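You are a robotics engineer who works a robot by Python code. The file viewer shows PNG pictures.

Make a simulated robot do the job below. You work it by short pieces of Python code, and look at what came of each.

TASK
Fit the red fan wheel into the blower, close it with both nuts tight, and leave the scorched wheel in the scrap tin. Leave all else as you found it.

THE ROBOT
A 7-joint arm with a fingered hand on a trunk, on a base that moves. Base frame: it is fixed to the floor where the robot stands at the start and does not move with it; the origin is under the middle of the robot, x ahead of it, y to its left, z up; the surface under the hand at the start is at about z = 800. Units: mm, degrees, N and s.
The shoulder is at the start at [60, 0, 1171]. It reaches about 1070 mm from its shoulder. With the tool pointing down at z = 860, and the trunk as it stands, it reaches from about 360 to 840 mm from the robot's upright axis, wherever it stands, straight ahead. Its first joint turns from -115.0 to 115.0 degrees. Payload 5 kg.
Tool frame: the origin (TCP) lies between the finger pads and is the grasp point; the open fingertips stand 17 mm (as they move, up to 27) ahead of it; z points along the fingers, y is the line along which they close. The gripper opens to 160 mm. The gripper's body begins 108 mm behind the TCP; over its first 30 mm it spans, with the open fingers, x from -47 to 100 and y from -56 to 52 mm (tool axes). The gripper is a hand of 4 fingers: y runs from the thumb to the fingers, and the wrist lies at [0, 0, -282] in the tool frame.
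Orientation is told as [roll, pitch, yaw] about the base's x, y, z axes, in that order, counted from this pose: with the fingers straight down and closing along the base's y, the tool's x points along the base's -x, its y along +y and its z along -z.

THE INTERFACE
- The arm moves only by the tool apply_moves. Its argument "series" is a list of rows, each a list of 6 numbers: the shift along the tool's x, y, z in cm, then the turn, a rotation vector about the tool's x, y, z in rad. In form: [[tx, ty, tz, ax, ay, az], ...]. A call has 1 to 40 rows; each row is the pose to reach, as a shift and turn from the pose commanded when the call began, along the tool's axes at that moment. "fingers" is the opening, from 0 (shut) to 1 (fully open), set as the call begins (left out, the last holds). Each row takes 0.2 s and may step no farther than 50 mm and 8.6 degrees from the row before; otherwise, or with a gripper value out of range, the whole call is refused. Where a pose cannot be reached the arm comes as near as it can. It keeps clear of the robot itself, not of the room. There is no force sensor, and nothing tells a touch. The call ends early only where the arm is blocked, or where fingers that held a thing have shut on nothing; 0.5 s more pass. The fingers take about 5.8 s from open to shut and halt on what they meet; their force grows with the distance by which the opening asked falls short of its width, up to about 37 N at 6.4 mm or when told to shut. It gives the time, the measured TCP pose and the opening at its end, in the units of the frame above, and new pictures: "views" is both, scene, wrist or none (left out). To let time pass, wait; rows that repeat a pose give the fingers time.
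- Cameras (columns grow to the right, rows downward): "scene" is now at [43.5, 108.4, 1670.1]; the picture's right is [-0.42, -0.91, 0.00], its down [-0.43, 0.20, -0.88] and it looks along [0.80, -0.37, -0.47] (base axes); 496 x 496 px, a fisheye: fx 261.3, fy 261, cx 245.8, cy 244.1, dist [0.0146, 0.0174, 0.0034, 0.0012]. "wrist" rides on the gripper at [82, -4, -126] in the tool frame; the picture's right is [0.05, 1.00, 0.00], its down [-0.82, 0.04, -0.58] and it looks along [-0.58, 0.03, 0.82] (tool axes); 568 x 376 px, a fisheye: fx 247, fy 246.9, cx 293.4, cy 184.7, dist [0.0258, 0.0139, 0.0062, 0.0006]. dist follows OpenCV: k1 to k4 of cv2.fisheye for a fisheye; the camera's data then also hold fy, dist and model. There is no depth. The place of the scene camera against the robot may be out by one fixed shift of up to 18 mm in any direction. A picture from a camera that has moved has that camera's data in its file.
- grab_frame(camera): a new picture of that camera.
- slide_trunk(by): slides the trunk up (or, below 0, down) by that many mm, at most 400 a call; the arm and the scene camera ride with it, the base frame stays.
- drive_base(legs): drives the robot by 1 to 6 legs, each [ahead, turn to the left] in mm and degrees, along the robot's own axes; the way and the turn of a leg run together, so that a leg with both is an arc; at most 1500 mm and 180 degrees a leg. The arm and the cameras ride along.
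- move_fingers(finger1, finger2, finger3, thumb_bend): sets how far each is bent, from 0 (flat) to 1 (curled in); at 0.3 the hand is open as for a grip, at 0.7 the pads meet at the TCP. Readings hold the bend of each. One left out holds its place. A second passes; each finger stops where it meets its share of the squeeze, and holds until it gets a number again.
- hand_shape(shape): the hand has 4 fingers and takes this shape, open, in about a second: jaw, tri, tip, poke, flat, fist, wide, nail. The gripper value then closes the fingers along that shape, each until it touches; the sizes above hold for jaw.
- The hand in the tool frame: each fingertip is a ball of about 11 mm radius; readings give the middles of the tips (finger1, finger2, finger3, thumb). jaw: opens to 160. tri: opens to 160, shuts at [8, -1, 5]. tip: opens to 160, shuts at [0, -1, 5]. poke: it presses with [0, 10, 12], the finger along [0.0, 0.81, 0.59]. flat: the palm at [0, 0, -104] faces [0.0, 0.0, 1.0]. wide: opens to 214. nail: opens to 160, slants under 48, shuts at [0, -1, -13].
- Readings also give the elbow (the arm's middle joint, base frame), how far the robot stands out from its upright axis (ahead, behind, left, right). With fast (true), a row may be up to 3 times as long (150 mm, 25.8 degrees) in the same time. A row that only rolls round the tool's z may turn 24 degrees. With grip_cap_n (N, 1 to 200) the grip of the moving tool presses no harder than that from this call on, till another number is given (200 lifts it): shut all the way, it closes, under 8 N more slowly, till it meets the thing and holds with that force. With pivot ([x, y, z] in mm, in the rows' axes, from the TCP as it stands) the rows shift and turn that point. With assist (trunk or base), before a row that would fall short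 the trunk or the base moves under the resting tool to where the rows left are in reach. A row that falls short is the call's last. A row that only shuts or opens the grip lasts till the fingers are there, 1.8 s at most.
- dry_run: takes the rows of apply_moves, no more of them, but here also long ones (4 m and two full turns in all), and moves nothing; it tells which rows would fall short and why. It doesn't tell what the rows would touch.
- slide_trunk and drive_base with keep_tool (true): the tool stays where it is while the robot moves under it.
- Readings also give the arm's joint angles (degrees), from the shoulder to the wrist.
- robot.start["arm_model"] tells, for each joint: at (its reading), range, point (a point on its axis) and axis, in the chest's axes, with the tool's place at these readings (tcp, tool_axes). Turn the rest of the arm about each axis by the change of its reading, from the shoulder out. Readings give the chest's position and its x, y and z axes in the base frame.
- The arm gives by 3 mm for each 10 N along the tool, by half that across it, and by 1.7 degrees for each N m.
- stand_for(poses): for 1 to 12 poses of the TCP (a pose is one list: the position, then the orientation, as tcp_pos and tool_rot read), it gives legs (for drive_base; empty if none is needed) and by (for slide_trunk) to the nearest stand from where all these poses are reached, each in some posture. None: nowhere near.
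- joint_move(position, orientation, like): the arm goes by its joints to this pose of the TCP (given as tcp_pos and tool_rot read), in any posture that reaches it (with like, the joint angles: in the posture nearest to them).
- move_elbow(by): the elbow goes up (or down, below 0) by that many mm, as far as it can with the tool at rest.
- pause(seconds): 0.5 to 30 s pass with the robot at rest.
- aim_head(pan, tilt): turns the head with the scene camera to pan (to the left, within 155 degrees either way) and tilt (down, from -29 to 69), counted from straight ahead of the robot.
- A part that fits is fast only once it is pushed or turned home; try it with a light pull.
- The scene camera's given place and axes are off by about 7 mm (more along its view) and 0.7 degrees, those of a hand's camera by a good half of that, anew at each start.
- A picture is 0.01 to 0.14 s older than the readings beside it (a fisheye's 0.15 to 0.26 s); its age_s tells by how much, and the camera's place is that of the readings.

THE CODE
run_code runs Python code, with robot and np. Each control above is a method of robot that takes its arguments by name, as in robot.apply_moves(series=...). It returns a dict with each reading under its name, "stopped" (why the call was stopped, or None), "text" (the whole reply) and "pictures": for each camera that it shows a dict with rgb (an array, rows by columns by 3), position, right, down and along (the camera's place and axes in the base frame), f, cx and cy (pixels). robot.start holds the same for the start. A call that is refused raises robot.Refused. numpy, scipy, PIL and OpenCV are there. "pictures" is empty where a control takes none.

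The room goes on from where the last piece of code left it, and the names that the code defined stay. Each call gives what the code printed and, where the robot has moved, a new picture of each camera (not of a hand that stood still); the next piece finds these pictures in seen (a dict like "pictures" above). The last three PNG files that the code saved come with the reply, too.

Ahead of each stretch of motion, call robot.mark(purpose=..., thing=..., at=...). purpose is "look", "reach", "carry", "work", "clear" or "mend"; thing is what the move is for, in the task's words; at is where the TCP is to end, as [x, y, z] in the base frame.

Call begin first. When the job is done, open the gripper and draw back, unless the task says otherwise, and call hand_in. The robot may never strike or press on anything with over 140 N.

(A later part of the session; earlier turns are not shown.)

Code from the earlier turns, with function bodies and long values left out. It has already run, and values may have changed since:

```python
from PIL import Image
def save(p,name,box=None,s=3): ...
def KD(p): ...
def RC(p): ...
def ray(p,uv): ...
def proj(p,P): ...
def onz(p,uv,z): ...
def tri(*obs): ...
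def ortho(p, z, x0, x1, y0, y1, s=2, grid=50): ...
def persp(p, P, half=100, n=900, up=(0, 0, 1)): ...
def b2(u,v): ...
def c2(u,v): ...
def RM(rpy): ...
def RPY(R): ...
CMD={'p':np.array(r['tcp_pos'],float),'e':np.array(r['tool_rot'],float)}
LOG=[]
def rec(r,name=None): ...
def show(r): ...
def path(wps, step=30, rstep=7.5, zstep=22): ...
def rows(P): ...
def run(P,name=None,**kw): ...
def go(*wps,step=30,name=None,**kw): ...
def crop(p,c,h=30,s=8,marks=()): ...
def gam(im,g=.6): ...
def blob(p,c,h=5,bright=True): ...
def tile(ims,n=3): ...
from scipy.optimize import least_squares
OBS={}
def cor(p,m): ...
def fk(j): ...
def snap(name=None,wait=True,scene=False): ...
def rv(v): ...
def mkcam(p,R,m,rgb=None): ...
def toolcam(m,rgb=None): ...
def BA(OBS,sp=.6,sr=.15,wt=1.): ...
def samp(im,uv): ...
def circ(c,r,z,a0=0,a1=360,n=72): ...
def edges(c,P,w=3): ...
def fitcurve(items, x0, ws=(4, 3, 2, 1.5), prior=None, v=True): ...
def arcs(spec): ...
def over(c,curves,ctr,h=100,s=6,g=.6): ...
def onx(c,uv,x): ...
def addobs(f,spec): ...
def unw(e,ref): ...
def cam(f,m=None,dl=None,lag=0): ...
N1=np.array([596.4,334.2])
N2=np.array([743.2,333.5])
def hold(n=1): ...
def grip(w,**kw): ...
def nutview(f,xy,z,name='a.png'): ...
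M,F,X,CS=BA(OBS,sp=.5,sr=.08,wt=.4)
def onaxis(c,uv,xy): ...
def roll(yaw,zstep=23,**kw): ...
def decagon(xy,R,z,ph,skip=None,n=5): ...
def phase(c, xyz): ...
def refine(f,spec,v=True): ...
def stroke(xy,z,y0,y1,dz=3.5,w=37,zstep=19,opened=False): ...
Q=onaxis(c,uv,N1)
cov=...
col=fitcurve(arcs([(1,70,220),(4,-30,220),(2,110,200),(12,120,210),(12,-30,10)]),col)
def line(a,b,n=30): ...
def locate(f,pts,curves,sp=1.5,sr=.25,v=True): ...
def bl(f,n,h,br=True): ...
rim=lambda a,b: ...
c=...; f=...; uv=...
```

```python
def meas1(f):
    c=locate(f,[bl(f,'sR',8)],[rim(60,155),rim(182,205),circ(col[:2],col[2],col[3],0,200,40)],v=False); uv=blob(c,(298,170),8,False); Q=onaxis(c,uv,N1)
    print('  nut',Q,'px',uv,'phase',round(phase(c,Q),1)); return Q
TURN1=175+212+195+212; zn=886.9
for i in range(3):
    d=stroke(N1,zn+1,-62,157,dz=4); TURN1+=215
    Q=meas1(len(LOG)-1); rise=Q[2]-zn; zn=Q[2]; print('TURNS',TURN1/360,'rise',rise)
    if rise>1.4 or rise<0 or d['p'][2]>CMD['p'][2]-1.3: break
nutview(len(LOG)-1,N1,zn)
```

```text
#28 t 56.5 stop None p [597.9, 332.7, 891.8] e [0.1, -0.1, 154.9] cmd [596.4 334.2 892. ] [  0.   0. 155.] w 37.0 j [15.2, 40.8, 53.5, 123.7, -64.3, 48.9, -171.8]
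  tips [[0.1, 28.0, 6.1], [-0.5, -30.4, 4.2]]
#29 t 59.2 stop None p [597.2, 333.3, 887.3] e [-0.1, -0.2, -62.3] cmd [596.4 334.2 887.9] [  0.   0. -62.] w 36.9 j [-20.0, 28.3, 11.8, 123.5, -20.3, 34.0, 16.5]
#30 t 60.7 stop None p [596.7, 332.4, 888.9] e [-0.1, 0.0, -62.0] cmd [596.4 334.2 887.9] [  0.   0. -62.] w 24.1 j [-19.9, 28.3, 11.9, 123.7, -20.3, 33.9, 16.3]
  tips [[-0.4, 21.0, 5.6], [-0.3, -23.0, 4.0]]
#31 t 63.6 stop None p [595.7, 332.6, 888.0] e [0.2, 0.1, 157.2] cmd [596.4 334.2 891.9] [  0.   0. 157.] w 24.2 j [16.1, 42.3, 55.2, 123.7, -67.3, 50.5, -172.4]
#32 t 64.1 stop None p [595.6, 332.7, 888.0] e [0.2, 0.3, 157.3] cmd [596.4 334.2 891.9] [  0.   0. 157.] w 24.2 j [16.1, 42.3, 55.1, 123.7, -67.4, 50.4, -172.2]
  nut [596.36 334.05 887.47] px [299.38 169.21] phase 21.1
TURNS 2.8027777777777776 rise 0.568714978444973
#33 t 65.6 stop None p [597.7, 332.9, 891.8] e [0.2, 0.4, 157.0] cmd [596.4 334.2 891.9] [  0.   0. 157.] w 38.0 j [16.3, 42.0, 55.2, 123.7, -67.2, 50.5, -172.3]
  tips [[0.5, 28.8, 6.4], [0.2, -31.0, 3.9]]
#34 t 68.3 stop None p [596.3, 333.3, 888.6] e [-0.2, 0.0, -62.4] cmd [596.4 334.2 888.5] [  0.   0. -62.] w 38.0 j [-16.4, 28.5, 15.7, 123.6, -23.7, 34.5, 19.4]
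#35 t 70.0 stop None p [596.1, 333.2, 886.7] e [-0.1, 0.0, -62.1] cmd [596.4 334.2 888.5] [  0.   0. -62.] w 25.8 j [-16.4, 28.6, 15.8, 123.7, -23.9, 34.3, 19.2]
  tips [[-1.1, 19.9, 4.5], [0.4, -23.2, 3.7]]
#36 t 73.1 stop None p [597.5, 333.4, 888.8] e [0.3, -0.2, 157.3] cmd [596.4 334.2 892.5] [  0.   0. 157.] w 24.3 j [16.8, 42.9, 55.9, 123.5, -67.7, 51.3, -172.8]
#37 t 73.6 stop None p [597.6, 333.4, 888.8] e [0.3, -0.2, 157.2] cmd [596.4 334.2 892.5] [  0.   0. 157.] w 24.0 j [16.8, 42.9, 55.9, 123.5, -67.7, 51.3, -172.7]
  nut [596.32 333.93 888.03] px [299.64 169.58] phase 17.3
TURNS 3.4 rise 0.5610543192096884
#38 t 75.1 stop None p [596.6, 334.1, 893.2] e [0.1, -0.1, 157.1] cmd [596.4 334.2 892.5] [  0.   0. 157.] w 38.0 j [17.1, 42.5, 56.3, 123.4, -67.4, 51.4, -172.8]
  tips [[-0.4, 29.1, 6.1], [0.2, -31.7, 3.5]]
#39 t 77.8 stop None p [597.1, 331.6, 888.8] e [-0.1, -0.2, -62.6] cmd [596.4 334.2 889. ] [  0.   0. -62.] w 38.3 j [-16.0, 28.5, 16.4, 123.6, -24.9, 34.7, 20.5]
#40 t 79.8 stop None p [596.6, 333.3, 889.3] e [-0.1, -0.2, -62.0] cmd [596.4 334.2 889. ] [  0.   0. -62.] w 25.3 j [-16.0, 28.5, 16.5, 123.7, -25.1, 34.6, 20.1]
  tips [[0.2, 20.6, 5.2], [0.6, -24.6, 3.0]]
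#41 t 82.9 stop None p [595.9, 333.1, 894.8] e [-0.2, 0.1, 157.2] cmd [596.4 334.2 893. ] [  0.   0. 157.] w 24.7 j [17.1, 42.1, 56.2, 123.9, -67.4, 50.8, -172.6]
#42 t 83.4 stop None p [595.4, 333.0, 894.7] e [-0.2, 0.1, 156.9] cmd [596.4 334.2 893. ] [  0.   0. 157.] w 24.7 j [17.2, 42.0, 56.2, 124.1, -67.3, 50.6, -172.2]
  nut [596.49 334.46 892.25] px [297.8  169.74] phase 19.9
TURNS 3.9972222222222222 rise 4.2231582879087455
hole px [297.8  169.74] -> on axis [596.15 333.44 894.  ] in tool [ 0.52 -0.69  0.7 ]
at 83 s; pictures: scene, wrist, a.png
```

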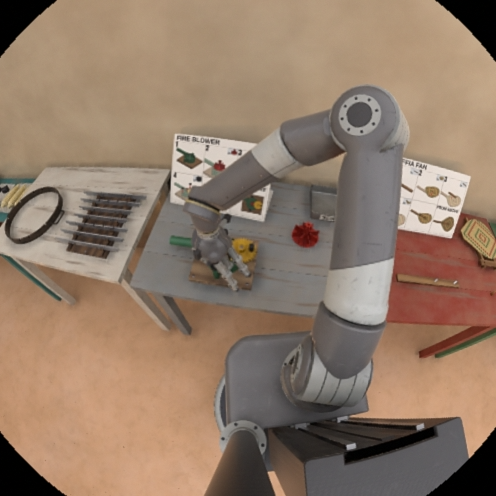

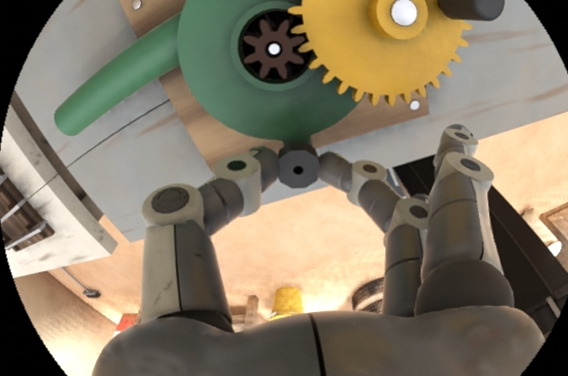

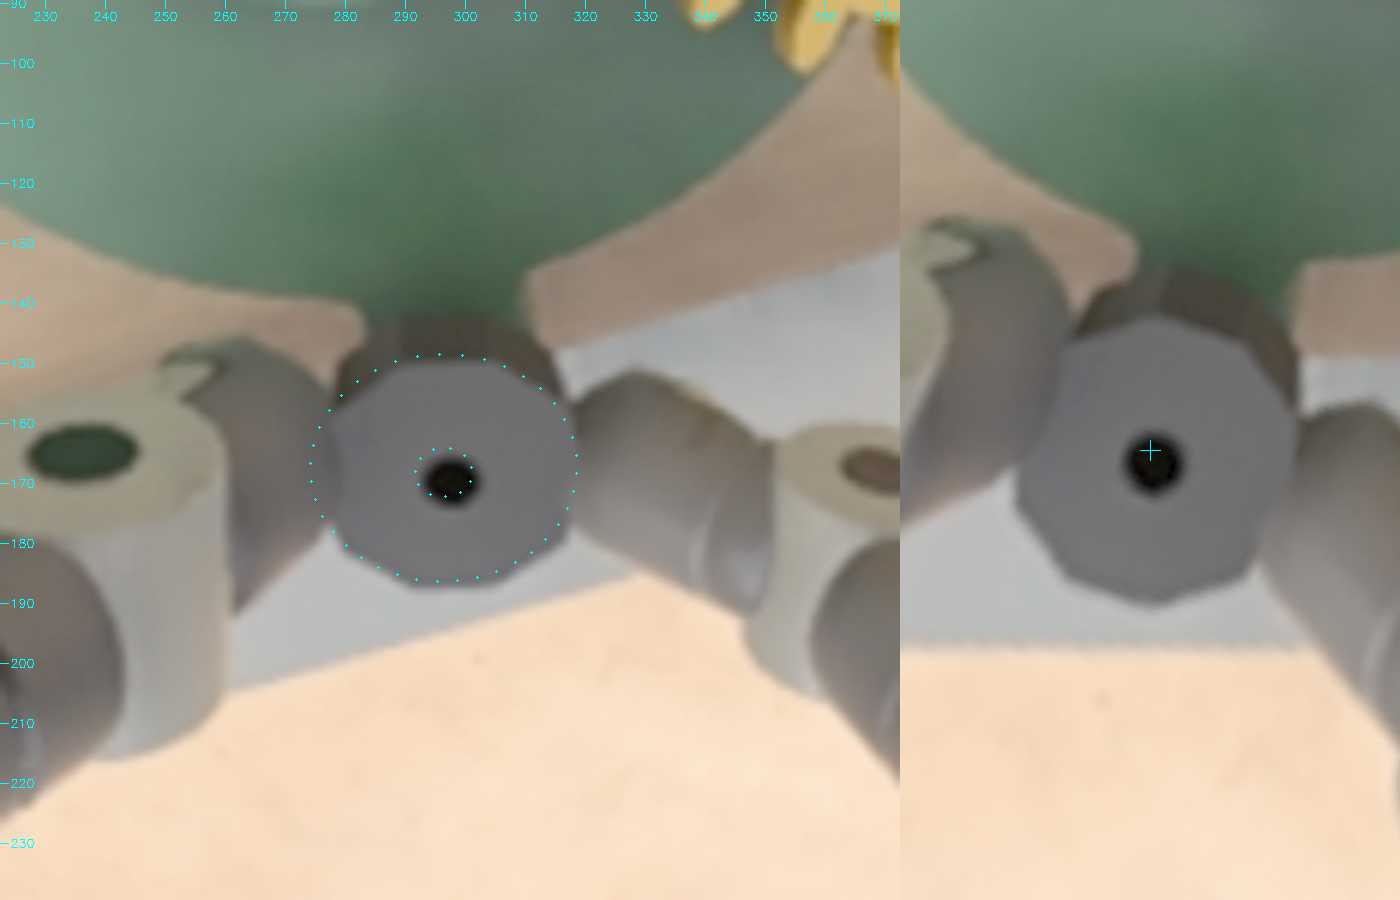

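```python
robot.mark(purpose="carry",thing="near nut",at=[610,490,817])
d=go(([*N1,903],[0,0,157],5),([*N1,925],[0,0,150],11))
d=snap(); f=len(LOG)-1
c=locate(f,[bl(f,'sR',7),bl(f,'pin',16)],[rim(60,155),rim(182,205),circ(col[:2],col[2],col[3],0,200,40)])
Image.fromarray(over(c,[np.array([[*N1,z] for z in (866,872,878)])],(298,150),50,10,.5)).save('a.png')
te=lambda a,b:(lambda x: line([x[0]+x[1]*(a-300)/100,a,x[2]],[x[0]+x[1]*(b-300)/100,b,x[2]]))
tab=fitcurve([(CS[0],te(0,550)),(CS[1],te(100,580)),(CS[2],te(380,480)),(CS[7],te(380,470)),(CS[4],te(460,580)),(CS[27],te(440,580))],[508,0,800])
be=lambda a,b:(lambda x: line([a,x[0]+x[1]*(a-650)/100,x[2]],[b,x[0]+x[1]*(b-650)/100,x[2]]))
print('board left edge');fitcurve([(CS[4],be(580,680)),(CS[27],be(620,680)),(CS[1],be(580,690)),(CS[0],be(575,610))],[428,0,819])
print('board right edge');fitcurve([(CS[1],be(580,640)),(CS[7],be(575,610)),(CS[12],be(575,590)),(CS[2],be(575,620))],[214,0,819])
print('board near edge');fitcurve([(CS[1],te(220,420)),(CS[7],te(350,420)),(CS[4],te(370,420)),(CS[12],te(220,330)),(CS[27],te(220,270))],[572,0,819])
Image.fromarray(over(CS[12],[decagon(X['n2'],14.3,X['n2'][2],17,n=4),decagon(X['n2'],14.3,X['n2'][2]-12,17,n=4)],X['n2'],35,12,.5)).save('b.png')
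print('sheet corner',tri((CS[0],(294.5,250.5)),(CS[1],(220.5,239))))
print(onz(CS[1],(400,257),800),onz(CS[2],c2(1170,390),800),onz(CS[2],c2(1325,30),800))
print('sheet yellow',tri((CS[0],(311.5,286)),(CS[1],c2(586,692))))
```

```text
#43 t 85.1 stop None p [597.2, 332.8, 924.3] e [-0.1, -0.2, 149.8] cmd [596.4 334.2 925. ] [  0.   0. 150.] w 24.7 j [22.0, 41.5, 62.8, 123.5, -66.9, 56.3, -168.5]
#44 t 85.6 stop None p [597.2, 332.8, 924.4] e [-0.1, -0.2, 149.9] cmd [596.4 334.2 925. ] [  0.   0. 150.] w 24.7 j [22.0, 41.5, 62.8, 123.5, -66.9, 56.3, -168.5]
Traceback (most recent call last):
  File "code30", line 4, in <module>
    c=locate(f,[bl(f,'sR',7),bl(f,'pin',16)],[rim(60,155),rim(182,205),circ(col[:2],col[2],col[3],0,200,40)])
                             ~~^^^^^^^^^^^^
  File "code28", line 16, in bl
    def bl(f,n,h,br=True): c=cam(f); return (X[n],blob(c,proj(c,X[n]),h,br))
                                                  ~~~~^^^^^^^^^^^^^^^^^^^^^
  File "code6", line 16, in blob
    w=np.clip(a-(np.median(np.r_[a[0],a[-1],a[:,0],a[:,-1]])*.6+a.max()*.4),0,None); w=np.minimum(w,w.max()*.4)
                                 ~^^^
IndexError: index 0 is out of bounds for axis 0 with size 0
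at 86 s; pictures: scene, wrist
```

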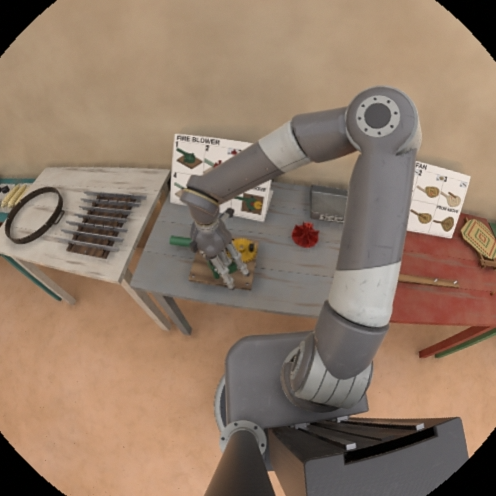

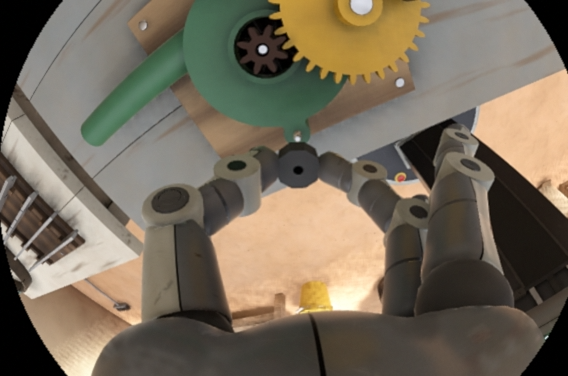

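```python
c=locate(f,[bl(f,'sR',7),bl(f,'sLF',7)],[rim(60,155),rim(182,205),circ(col[:2],col[2],col[3],0,200,40)])
Image.fromarray(over(c,[np.array([[*N1,z] for z in (866,872,878)])],(298,150),50,10,.5)).save('a.png')
te=lambda a,b:(lambda x: line([x[0]+x[1]*(a-300)/100,a,x[2]],[x[0]+x[1]*(b-300)/100,b,x[2]]))
tab=fitcurve([(CS[0],te(0,550)),(CS[1],te(100,580)),(CS[2],te(380,480)),(CS[7],te(380,470)),(CS[4],te(460,580)),(CS[27],te(440,580))],[508,0,800])
be=lambda a,b:(lambda x: line([a,x[0]+x[1]*(a-650)/100,x[2]],[b,x[0]+x[1]*(b-650)/100,x[2]]))
print('board left edge');fitcurve([(CS[4],be(580,680)),(CS[27],be(620,680)),(CS[1],be(580,690)),(CS[0],be(575,610))],[428,0,819])
print('board right edge');fitcurve([(CS[1],be(580,640)),(CS[7],be(575,610)),(CS[12],be(575,590)),(CS[2],be(575,620))],[214,0,819])
print('board near edge');fitcurve([(CS[1],te(220,420)),(CS[7],te(350,420)),(CS[4],te(370,420)),(CS[12],te(220,330)),(CS[27],te(220,270))],[572,0,819])
Image.fromarray(over(CS[12],[decagon(X['n2'],14.3,X['n2'][2],17,n=4),decagon(X['n2'],14.3,X['n2'][2]-12,17,n=4)],X['n2'],35,12,.5)).save('b.png')
print('sheet corner',tri((CS[0],(294.5,250.5)),(CS[1],(220.5,239))))
print(onz(CS[1],(400,257),800),onz(CS[2],c2(1170,390),800),onz(CS[2],c2(1325,30),800))
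print('sheet yellow',tri((CS[0],(311.5,286)),(CS[1],c2(586,692))))
```

```text
locate 44 [-1.2   0.99  0.02 -0.01 -0.41 -0.32] 9.1 114
[510.23   0.2  799.83] med 0.18 133
board left edge
[430.42  -0.27 819.57] med 0.2 119
board right edge
[211.3    0.56 818.5 ] med 0.2 110
board near edge
[568.82   0.62 816.27] med 0.2 144
sheet corner (array([872.7, 203.1, 806. ]), [[0.0, -0.0], [-0.0, 0.0]])
[925.96 568.24 800.  ] [897.32 301.74 800.  ] [917.84 530.04 800.  ]
sheet yellow (array([906.7, 234.3, 861.9]), [[-0.1, 0.7], [0.1, -0.7]])
at 86 s; pictures: a.png, b.png
```

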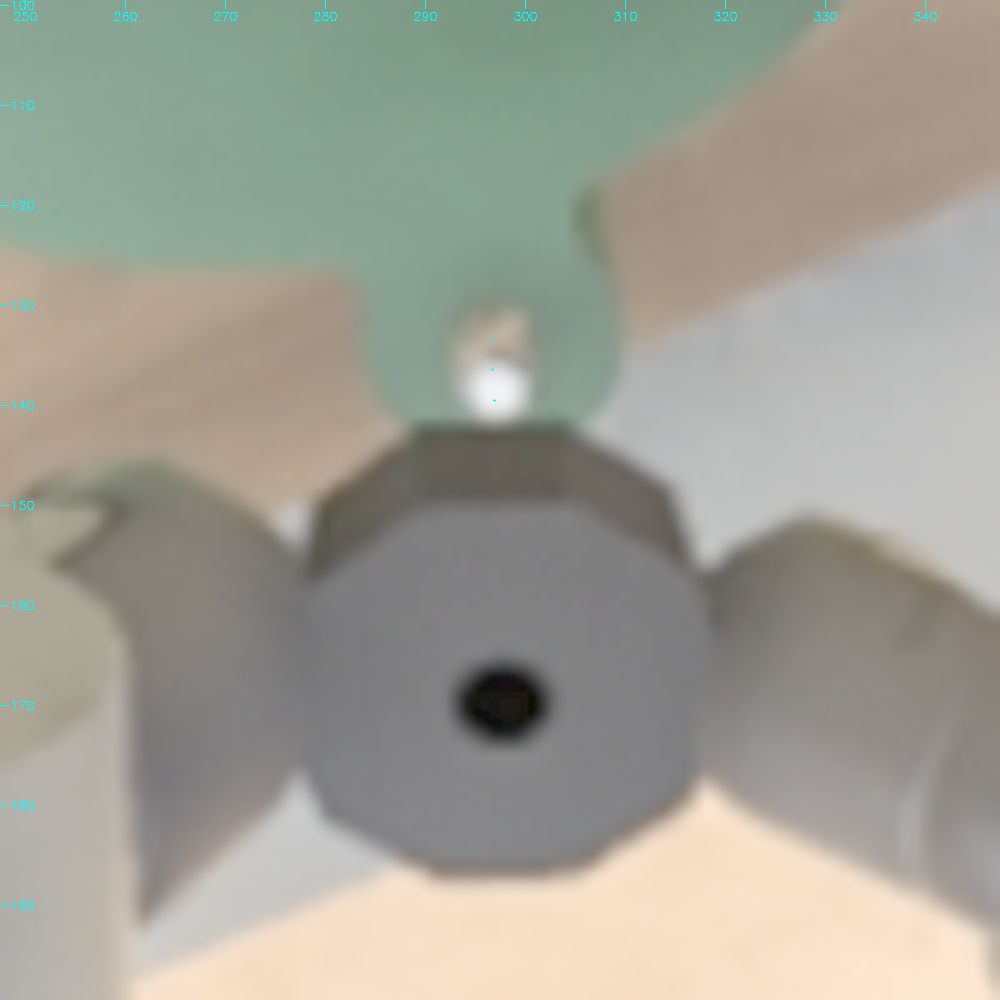

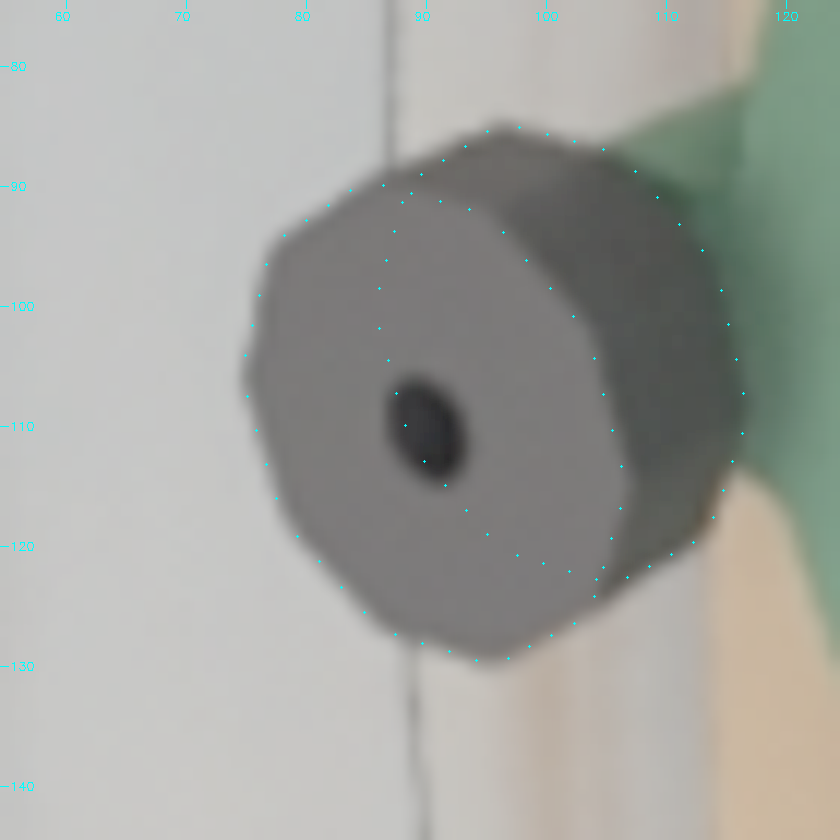

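```python
from scipy.interpolate import PchipInterpolator
def flow(wps,step=28,rstep=8.0,tail=None):
    # smooth path through waypoints; tail=(dist,step): slow at the end
    K=np.array([np.r_[CMD['p'],CMD['e']]]+[np.r_[w[0],w[1]] for w in wps],float)
    st=[w[2] if len(w)>2 else step for w in wps]
    dt=[max(np.linalg.norm(b[:3]-a[:3])/s,np.linalg.norm(b[3:]-a[3:])/(rstep*.85),.5) for a,b,s in zip(K[:-1],K[1:],st)]
    T=np.r_[0,np.cumsum(dt)]; fp=PchipInterpolator(T,K[:,:3]); n=int(np.ceil(T[-1]))
    while True:
        t=np.linspace(0,T[-1],n+1); Q=fp(t); Ee=np.stack([np.interp(t,T,K[:,3+k]) for k in range(3)],1)
        if np.linalg.norm(np.diff(Q,axis=0),axis=1).max()<48 and np.linalg.norm(np.diff(Ee,axis=0),axis=1).max()<8.5: break
        n+=1
    return list(zip(Q[1:],Ee[1:]))
robot.mark(purpose="carry",thing="near nut",at=[600,490,820])
P=flow([([597,400,925],[0,0,95]),([600,485,885],[0,0,35]),([600,490,835],[0,0,0])])
print(len(P),robot.dry_run(series=rows(P))['text'])
d=run(P+[(np.array([600,490,z]),np.zeros(3)) for z in (828,823,819.5)])
d=snap(); nutview(len(LOG)-1,[600,490],818)
```

```text
23 every row is in reach
fingertips at the last pose, as now bent (base frame): [[570.0, 592.0, 833.0], [600.0, 509.0, 830.0], [630.0, 586.0, 831.0], [600.0, 465.0, 832.0]]
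#45 t 91.1 stop None p [601.7, 489.4, 819.1] e [-0.3, 0.0, 0.0] cmd [600.  490.  819.5] [0. 0. 0.] w 24.7 j [-18.8, 51.7, 30.6, 99.6, -51.0, 46.5, -19.1]
#46 t 91.6 stop None p [601.8, 489.2, 819.4] e [-0.3, 0.0, 0.0] cmd [600.  490.  819.5] [0. 0. 0.] w 24.7 j [-18.8, 51.6, 30.6, 99.7, -51.0, 46.5, -19.1]
hole px [297.82 169.82] -> on axis [600.13 488.41 820.64] in tool [ 1.67 -0.79 -1.24]
at 92 s; pictures: scene, wrist, a.png
```

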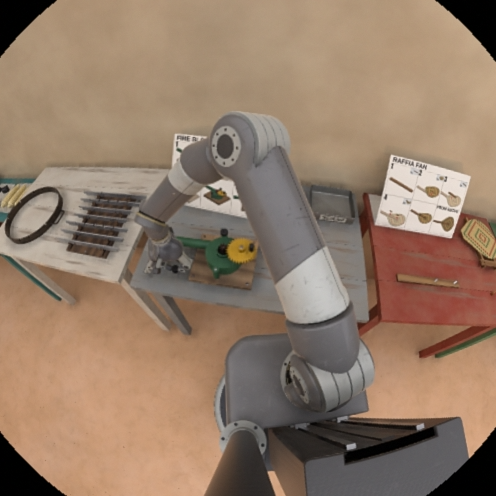

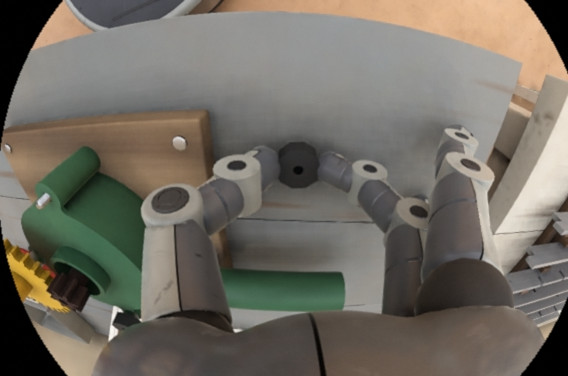

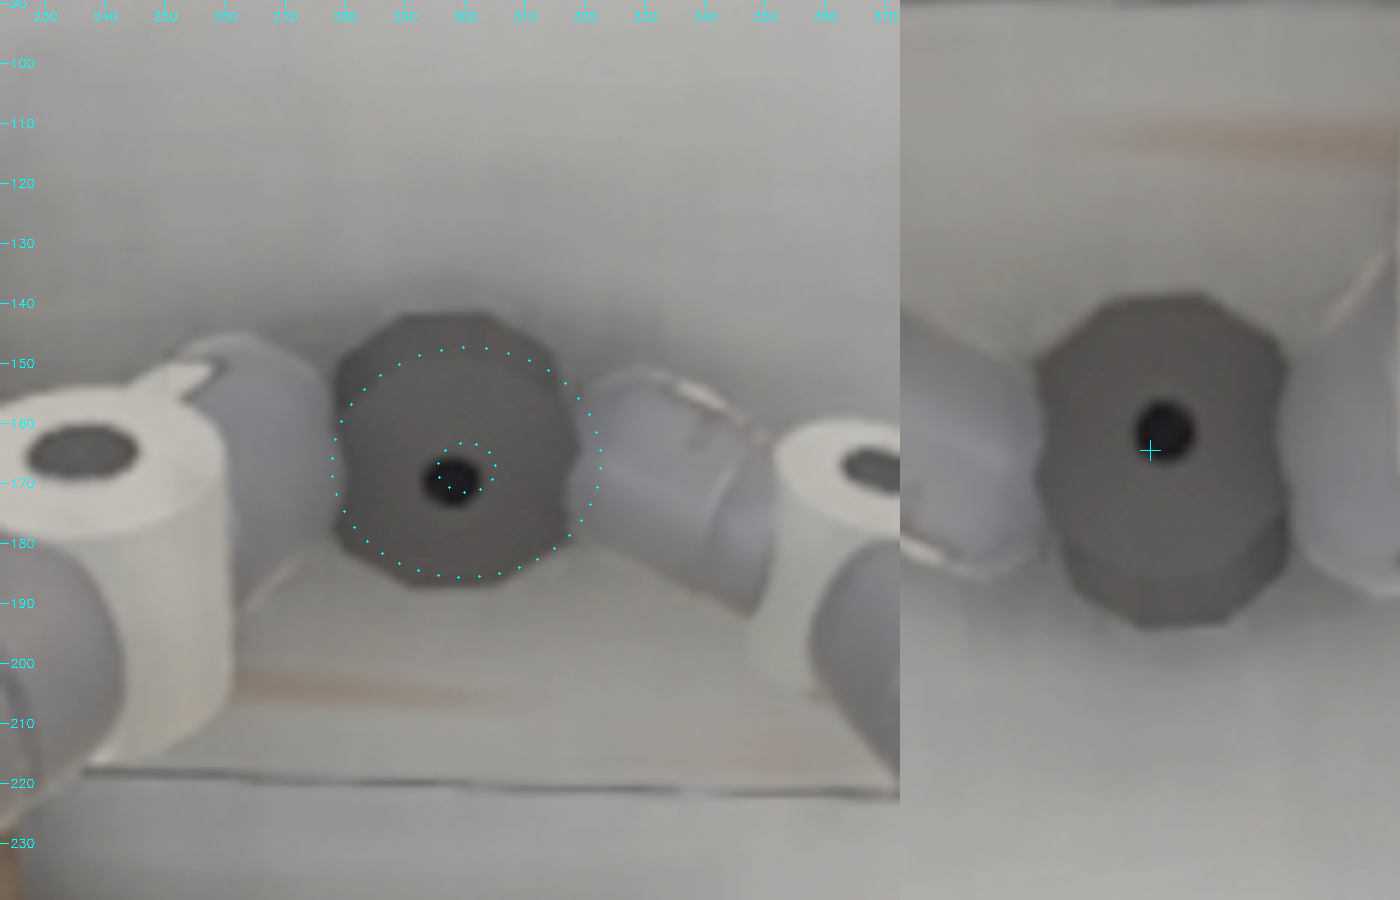

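```python
robot.mark(purpose="clear",thing="near nut",at=[600,490,860])
grip(40); d=snap(); f=len(LOG)-1; print(blob(d['W'],(298,168),8,False)); FN1=f
save(gam(crop(d['W'],(298,165),50,6)),'b.png',s=1)
robot.mark(purpose="reach",thing="far nut",at=[743,333,886])
P=flow([([600,490,850],[0,0,-8]),([640,460,935],[0,0,-55]),([725,350,940],[0,0,-125]),([*N2,910],[0,0,-145])])
print(len(P),robot.dry_run(series=rows(P))['text'])
d=run(P); d=snap(); f=len(LOG)-1; print(d['tips'])
nutview(f,N2,884.3)
```

```text
#47 t 93.1 stop None p [601.8, 489.2, 819.5] e [-0.3, 0.0, 0.0] cmd [600.  490.  819.5] [0. 0. 0.] w 41.0 j [-18.8, 51.6, 30.7, 99.7, -51.0, 46.5, -19.1]
  tips [[-0.6, 31.0, 6.6], [-0.1, -32.5, 4.1]]
#48 t 93.6 stop None p [601.8, 489.2, 819.5] e [-0.3, 0.0, 0.0] cmd [600.  490.  819.5] [0. 0. 0.] w 41.0 j [-18.8, 51.6, 30.7, 99.7, -51.0, 46.5, -19.1]
[297.46 168.32]
22 every row is in reach
fingertips at the last pose, as now bent (base frame): [[839.0, 248.0, 926.0], [761.0, 307.0, 904.0], [789.0, 215.0, 924.0], [725.0, 359.0, 906.0]]
#49 t 98.5 stop None p [743.2, 332.2, 909.2] e [0.1, -0.3, -145.2] cmd [743.2 333.5 910. ] [   0.    0. -145.] w 41.0 j [-16.6, 36.9, 4.4, 101.2, -16.8, 49.2, 77.5]
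#50 t 99.0 stop None p [743.1, 332.4, 909.1] e [0.1, -0.1, -144.9] cmd [743.2 333.5 910. ] [   0.    0. -145.] w 41.0 j [-16.7, 36.8, 4.4, 101.3, -16.9, 49.1, 77.5]
[[ 30.2 123.4 -15.4]
 [ -0.6  31.    6.6]
 [-30.5 122.8 -12.7]
 [ -0.1 -32.5   4.1]]
hole px [295.11 152.12] -> on axis [742.44 334.41 885.28] in tool [ 0.66 -2.07 23.82]
at 99 s; pictures: scene, wrist, b.png, a.png
```

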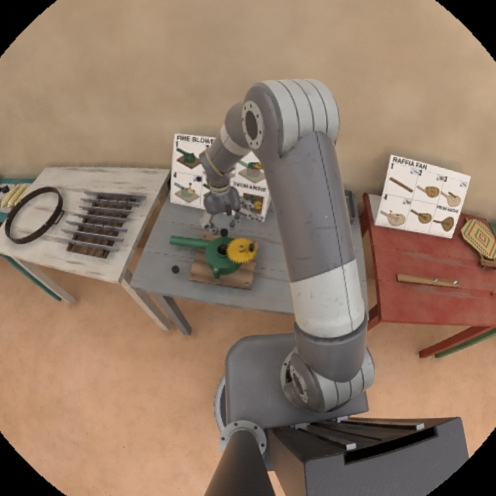

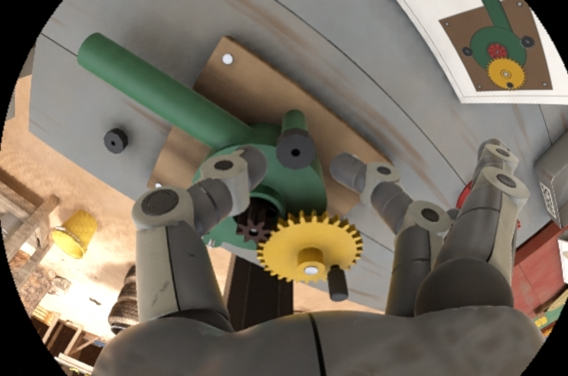

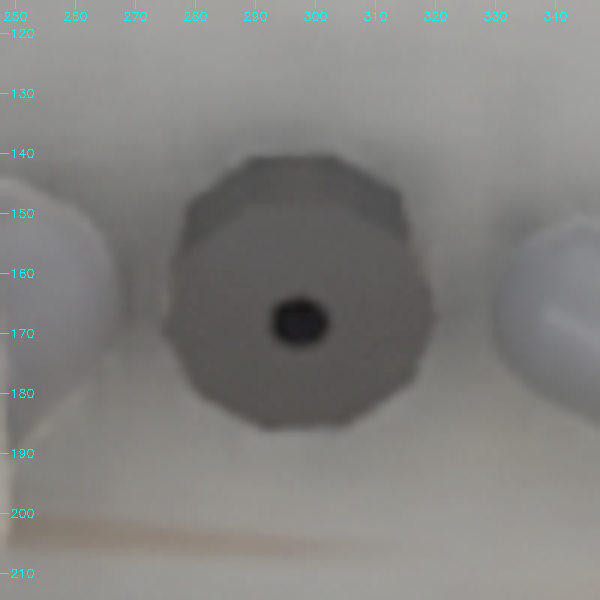

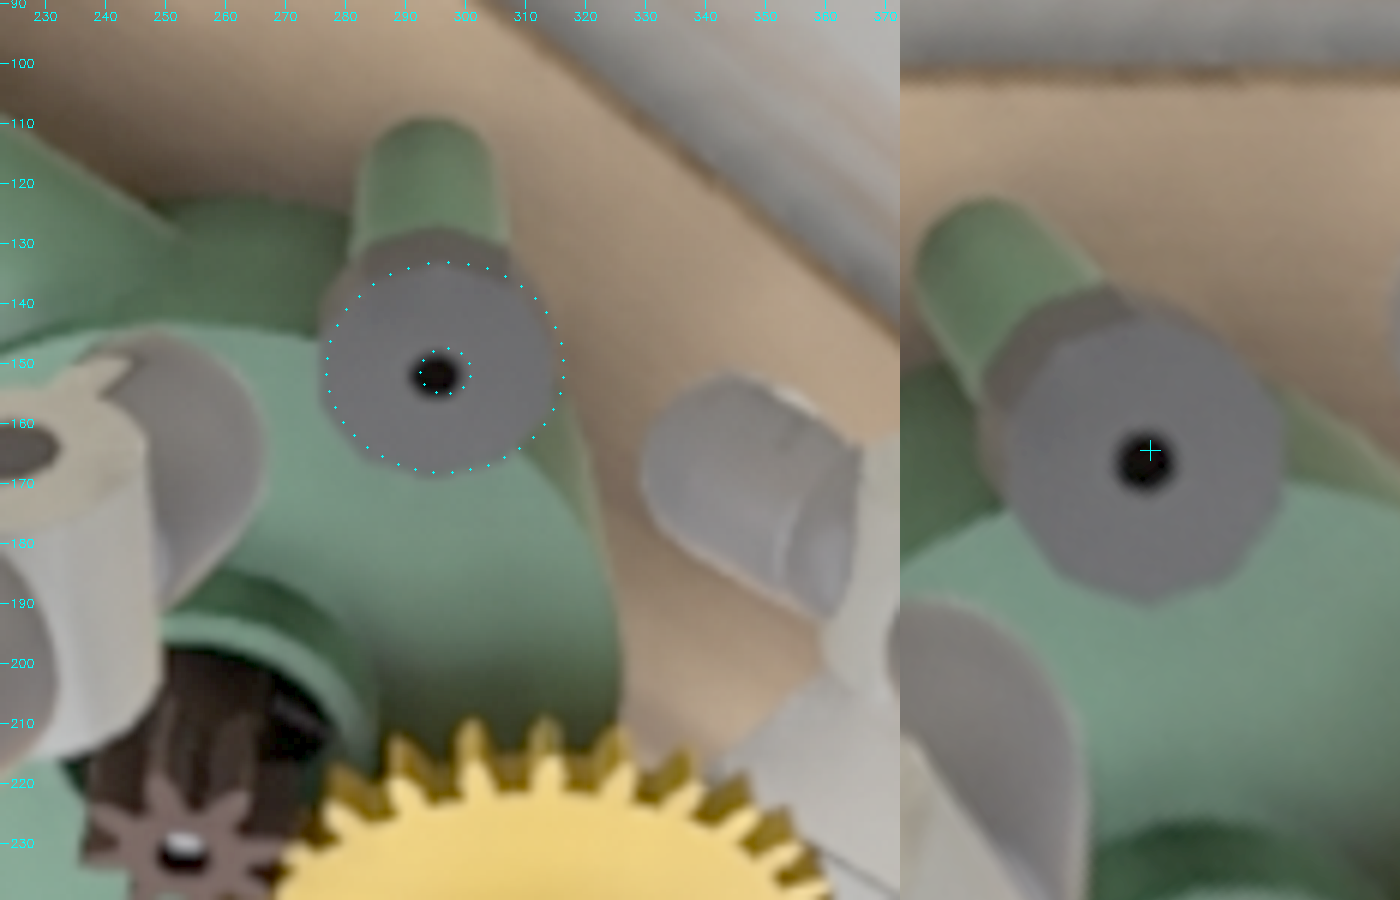

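```python
N2=np.array([742.5,334.0])
go(([*N2,894],[0,0,-145],8),([*N2,886.5],[0,0,-145],4))
grip(0,grip_cap_n=32)
robot.mark(purpose="work",thing="far nut",at=[742.5,334,888])
P=path([(CMD['p'],[0,0,-135]),(CMD['p'],[0,0,57])],zstep=19)
print(robot.dry_run(series=rows(P))['text'])
d=run(P); d=snap(); f=len(LOG)-1; print(d['tips'])
uv,Q=nutview(f,N2,885); print(phase(cam(f),Q))
```

```text
#51 t 100.4 stop None p [743.0, 333.5, 886.5] e [0.1, -0.2, -144.9] cmd [742.5 334.  886.5] [   0.    0. -145.] w 41.0 j [-16.0, 39.3, 5.3, 101.4, -17.4, 46.4, 79.4]
#52 t 102.6 stop None p [743.1, 333.5, 886.4] e [0.2, -0.1, -144.9] cmd [742.5 334.  886.5] [   0.    0. -145.] w 26.2 j [-16.2, 39.2, 5.2, 101.5, -17.5, 46.3, 79.6]
  tips [[-0.2, 20.9, 4.7], [-0.3, -24.9, 2.6]]
every row is in reach
fingertips at the last pose, as now bent (base frame): [[646.0, 360.0, 883.0], [725.0, 344.0, 882.0], [673.0, 414.0, 885.0], [764.0, 319.0, 884.0]]
#53 t 105.5 stop None p [741.7, 331.6, 887.2] e [0.4, 0.1, 57.0] cmd [742.5 334.  886.5] [ 0.  0. 57.] w 25.4 j [12.6, 48.2, 43.6, 101.7, -58.0, 56.6, -98.2]
#54 t 106.0 stop None p [741.7, 331.6, 887.2] e [0.4, 0.2, 56.9] cmd [742.5 334.  886.5] [ 0.  0. 57.] w 25.4 j [12.6, 48.3, 43.6, 101.7, -58.0, 56.6, -98.1]
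[[ 30.2  93.7   4.9]
 [  0.3  21.3   5.8]
 [-30.1  97.3   4.1]
 [ -0.4 -24.1   2.9]]
hole px [298.58 171.2 ] -> on axis [743.01 333.74 883.34] in tool [-2.52  0.05  3.85]
3.4630878903697413
at 106 s; pictures: scene, wrist, a.png
```

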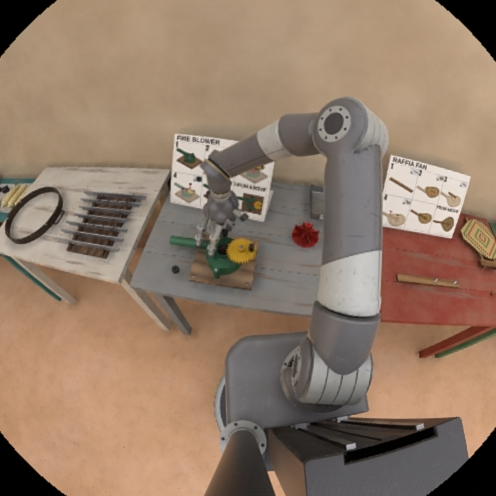

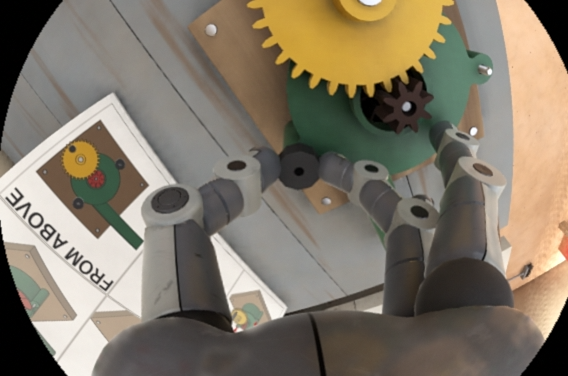

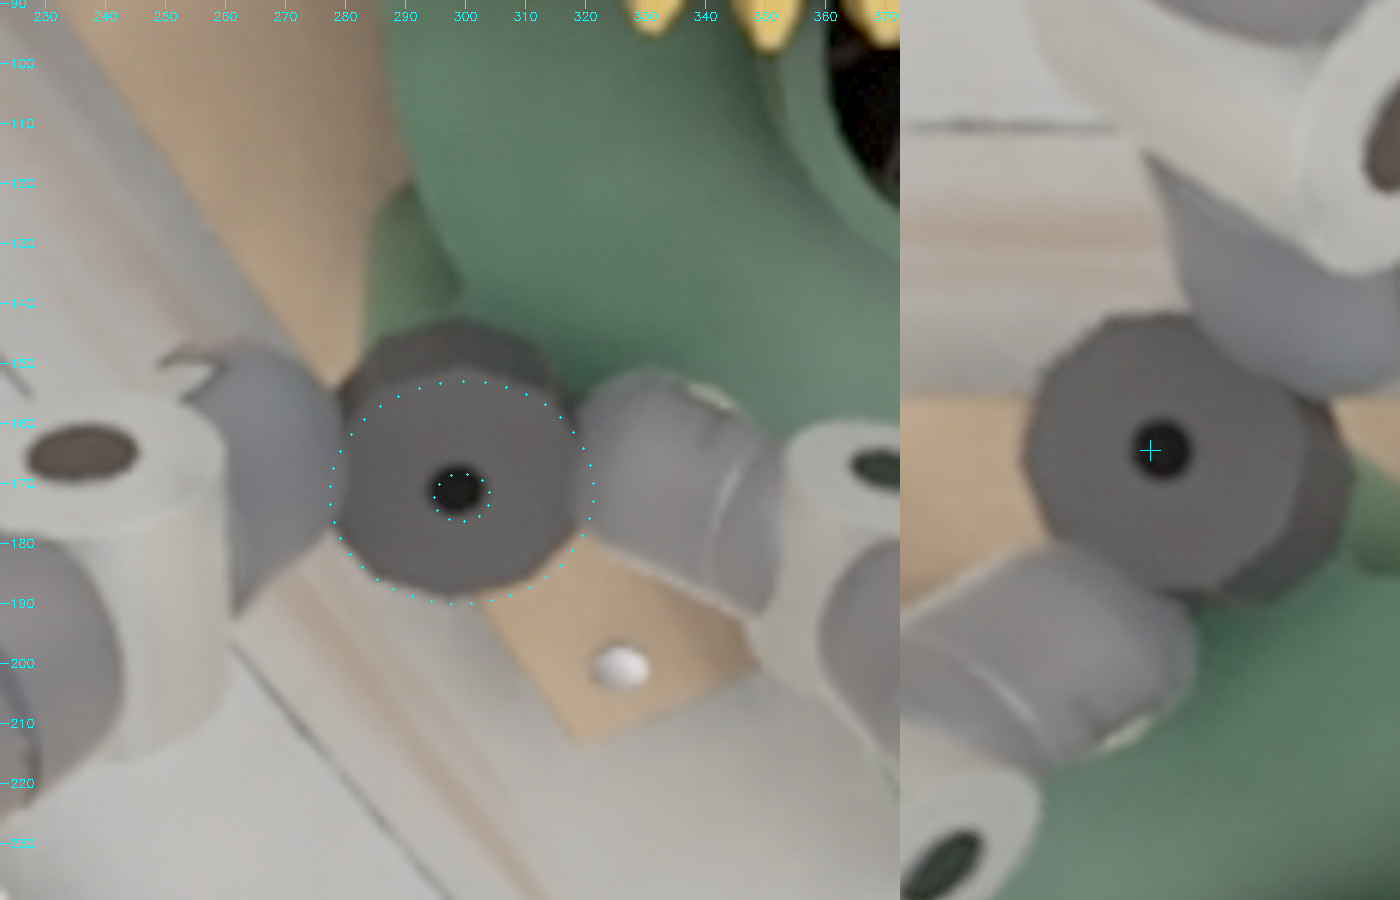

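```python
def stroke(xy,z,y0,y1,dz=0,w=37,zstep=19,opened=False,look=False,cap=32):
    if not opened: grip(w)
    s=np.sign(y0-CMD['e'][2])
    d=run(path([([*xy,z],[0,0,CMD['e'][2]+8*s]),([*xy,z],[0,0,y0])],rstep=8.3,zstep=23)); assert not d['r']['stopped']
    d=grip(0,grip_cap_n=cap); assert 22<d['w']<29
    s=np.sign(y1-y0)
    if dz: d=run(path([(CMD['p'],[0,0,y1-8*s]),([*xy,z+dz],[0,0,y1])],rstep=8.3,zstep=zstep),views='wrist')
    else: d=run(path([(CMD['p'],[0,0,y1])],zstep=zstep),views='wrist')
    assert not d['r']['stopped']
    return snap() if look else d
TURN2=200
for i in range(5):
    d=stroke(N2,884.4+TURN2/360+1,-160,58,dz=4 if i==4 else 0,look=i==4); TURN2+=216
    c=cam(len(LOG)-1); uv=blob(c,(298,170),8,False); Q=onaxis(c,uv,N2); print('TURNS',TURN2/360,uv,Q,phase(c,Q))
uv,Q=nutview(len(LOG)-1,N2,888)
```

```text
#55 t 107.8 stop None p [742.2, 332.2, 885.6] e [0.2, 0.1, 56.8] cmd [742.5 334.  886.5] [ 0.  0. 57.] w 35.9 j [12.5, 48.2, 43.4, 101.6, -58.1, 56.5, -97.8]
  tips [[0.4, 27.3, 5.3], [-0.1, -29.8, 3.9]]
#56 t 110.5 stop None p [742.9, 333.1, 888.4] e [0.1, 0.0, -160.3] cmd [742.5 334.  886. ] [   0.    0. -160.] w 37.4 j [-19.0, 38.9, 1.4, 101.7, -13.5, 45.9, 92.0]
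#57 t 112.0 stop None p [742.3, 333.0, 887.2] e [0.3, 0.1, -160.0] cmd [742.5 334.  886. ] [   0.    0. -160.] w 24.8 j [-19.1, 39.0, 1.4, 101.6, -13.7, 46.0, 91.8]
  tips [[-0.3, 20.6, 4.8], [0.4, -24.3, 2.3]]
#58 t 114.9 stop None p [741.8, 332.6, 887.4] e [0.1, -0.2, 58.3] cmd [742.5 334.  886. ] [ 0.  0. 58.] w 24.9 j [13.2, 48.5, 44.5, 101.9, -59.4, 56.7, -98.4]
TURNS 1.1555555555555554 [298.98 170.02] [742.4  334.05 883.69] 5.398177800572933
#59 t 116.4 stop None p [742.2, 333.7, 885.3] e [-0.1, -0.2, 58.1] cmd [742.5 334.  886. ] [ 0.  0. 58.] w 38.4 j [13.0, 48.5, 44.3, 101.9, -59.4, 56.6, -97.9]
  tips [[-0.1, 29.5, 6.9], [-0.4, -30.9, 3.6]]
#60 t 119.1 stop None p [743.8, 333.3, 888.0] e [0.0, -0.2, -160.3] cmd [742.5 334.  886.6] [   0.    0. -160.] w 38.3 j [-18.6, 39.1, 1.9, 101.4, -13.9, 46.2, 92.1]
#61 t 121.3 stop None p [743.7, 333.6, 887.6] e [0.1, -0.2, -160.2] cmd [742.5 334.  886.6] [   0.    0. -160.] w 25.9 j [-18.7, 39.2, 1.9, 101.4, -14.1, 46.1, 92.1]
  tips [[0.6, 20.8, 4.9], [-0.4, -24.0, 3.3]]
#62 t 124.1 stop None p [741.3, 333.9, 886.4] e [0.0, 0.3, 58.1] cmd [742.5 334.  886.6] [ 0.  0. 58.] w 24.8 j [12.8, 48.2, 44.0, 101.8, -58.6, 57.0, -98.8]
TURNS 1.7555555555555555 [298.92 171.1 ] [741.56 334.46 885.43] 11.703402368913409
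#63 t 125.4 stop None p [742.3, 331.6, 888.8] e [0.2, 0.2, 57.9] cmd [742.5 334.  886.6] [ 0.  0. 58.] w 36.8 j [12.8, 48.1, 44.0, 101.7, -58.6, 57.1, -98.8]
  tips [[0.2, 28.6, 6.2], [0.4, -31.3, 4.4]]
#64 t 128.7 stop None p [741.7, 333.2, 886.7] e [0.0, 0.0, -160.3] cmd [742.5 334.  887.2] [   0.    0. -160.] w 36.8 j [-18.3, 38.9, 2.3, 101.8, -14.1, 45.8, 92.4]
#65 t 130.2 stop None p [742.2, 334.1, 886.8] e [0.0, 0.1, -160.3] cmd [742.5 334.  887.2] [   0.    0. -160.] w 23.2 j [-18.4, 39.0, 2.2, 101.8, -14.1, 45.7, 92.5]
  tips [[0.0, 20.6, 4.5], [0.1, -24.0, 3.7]]
#66 t 133.1 stop None p [742.0, 332.7, 886.3] e [0.0, 0.0, 58.6] cmd [742.5 334.  887.2] [ 0.  0. 58.] w 22.9 j [13.5, 48.9, 45.2, 101.8, -60.2, 57.4, -98.4]
TURNS 2.3555555555555556 [299.26 170.57] [742.37 334.06 883.52] 16.377075024974896
#67 t 134.5 stop None p [743.1, 333.2, 887.8] e [-0.2, 0.0, 58.0] cmd [742.5 334.  887.2] [ 0.  0. 58.] w 37.6 j [13.4, 48.8, 45.0, 101.8, -60.2, 57.4, -98.0]
  tips [[-0.2, 29.7, 6.0], [0.3, -31.1, 3.6]]
#68 t 137.2 stop None p [743.3, 333.1, 889.4] e [0.1, 0.1, -160.5] cmd [742.5 334.  887.8] [   0.    0. -160.] w 37.7 j [-18.1, 38.8, 2.5, 101.8, -14.5, 45.8, 93.1]
#69 t 139.4 stop None p [743.3, 333.9, 887.2] e [0.2, 0.1, -160.3] cmd [742.5 334.  887.8] [   0.    0. -160.] w 24.1 j [-18.3, 38.8, 2.5, 101.7, -14.8, 45.8, 93.0]
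  tips [[0.3, 19.5, 5.6], [-0.1, -24.3, 3.2]]
#70 t 142.3 stop None p [741.5, 333.9, 888.1] e [0.1, 0.3, 58.2] cmd [742.5 334.  887.8] [ 0.  0. 58.] w 24.2 j [13.4, 48.7, 45.2, 101.7, -60.0, 57.9, -98.5]
TURNS 2.9555555555555557 [298.07 171.18] [742.19 334.15 887.32] 20.366334487927155
#71 t 143.8 stop None p [741.3, 332.4, 889.4] e [-0.1, 0.4, 57.9] cmd [742.5 334.  887.8] [ 0.  0. 58.] w 36.9 j [13.3, 48.6, 45.0, 101.6, -60.0, 58.0, -98.2]
  tips [[0.3, 29.4, 5.8], [0.8, -30.5, 4.2]]
#72 t 147.1 stop None p [741.1, 332.4, 889.3] e [0.2, 0.0, -160.0] cmd [742.5 334.  888.4] [   0.    0. -160.] w 36.2 j [-17.9, 38.6, 2.9, 101.8, -15.2, 46.1, 92.8]
#73 t 148.6 stop None p [740.9, 333.5, 888.2] e [0.3, 0.0, -160.0] cmd [742.5 334.  888.4] [   0.    0. -160.] w 21.9 j [-18.0, 38.7, 2.9, 101.8, -15.2, 46.1, 92.9]
  tips [[-0.2, 19.8, 6.1], [0.2, -23.2, 4.1]]
Traceback (most recent call last):
  File "code35", line 13, in <module>
    d=stroke(N2,884.4+TURN2/360+1,-160,58,dz=4 if i==4 else 0,look=i==4); TURN2+=216
  File "code35", line 5, in stroke
    d=grip(0,grip_cap_n=cap); assert 22<d['w']<29
                                     ^^^^^^^^^^^^
AssertionError
at 149 s; pictures: scene, wrist
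```

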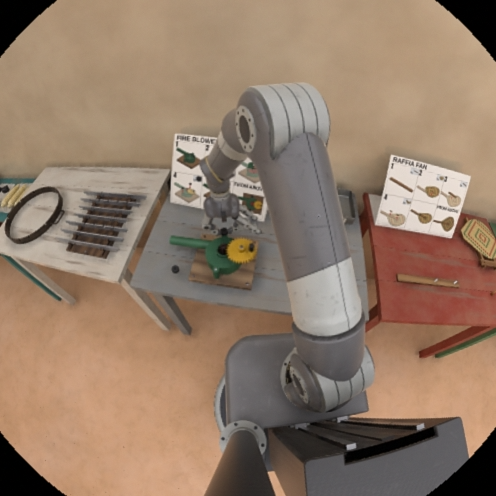

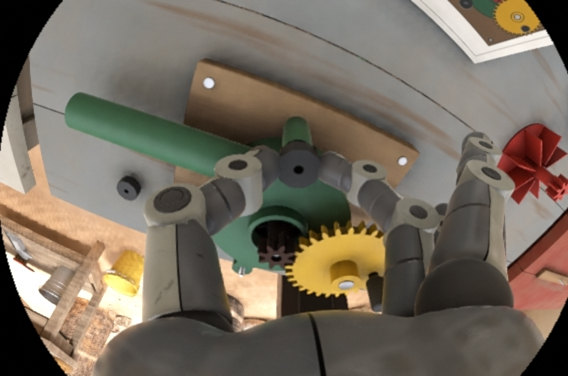

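```python
LOG[73]['W']=seen['wrist']
d=run(path([(CMD['p'],[0,0,52]),([*N2,892.5],[0,0,60])],rstep=8.3,zstep=19)); TURN2+=220+4*4
d=snap(); f=len(LOG)-1
X['sRF']=np.array([753.5,225.4,820.6]); X['st1']=np.array([*N1,876.4])
def meas2(f):
    c=locate(f,[bl(f,'sRF',9),bl(f,'sLF',7)],[rim(-25,-3),rim(20,45),rim(135,155),rim(185,205)]); uv=blob(c,(298,170),8,False); Q=onaxis(c,uv,X['n2'])
    print('  nut',Q,'px',uv,'phase',round(phase(c,Q),1)); return Q
meas2(54);meas2(f)
nutview(f,N2,888)
save(gam(crop(LOG[73]['W'],(520,165),48,10),.7),'b.png',s=1)
```

```text
#74 t 151.6 stop None p [742.1, 332.9, 889.3] e [0.2, 0.1, 60.1] cmd [742.5 334.  892.5] [ 0.  0. 60.] w 21.7 j [14.1, 49.0, 46.1, 101.7, -60.7, 58.2, -100.1]
#75 t 152.1 stop None p [742.1, 332.8, 889.4] e [0.1, 0.1, 60.0] cmd [742.5 334.  892.5] [ 0.  0. 60.] w 21.7 j [14.1, 49.0, 46.1, 101.7, -60.7, 58.2, -100.0]
locate 54 [ 0.09  1.52 -0.4  -0.16 -0.46  0.03] 11.5 108
  nut [742.35 333.75 885.63] px [298.58 171.2 ] phase 4.1
locate 75 [ 0.63  1.63 -0.12 -0.1  -0.34 -0.08] 9.1 104
  nut [742.36 333.72 888.57] px [298.87 169.38] phase 18.9
hole px [298.87 169.38] -> on axis [742.57 333.97 885.37] in tool [-1.25  0.17  4.03]
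at 152 s; pictures: scene, wrist, a.png, b.png
```

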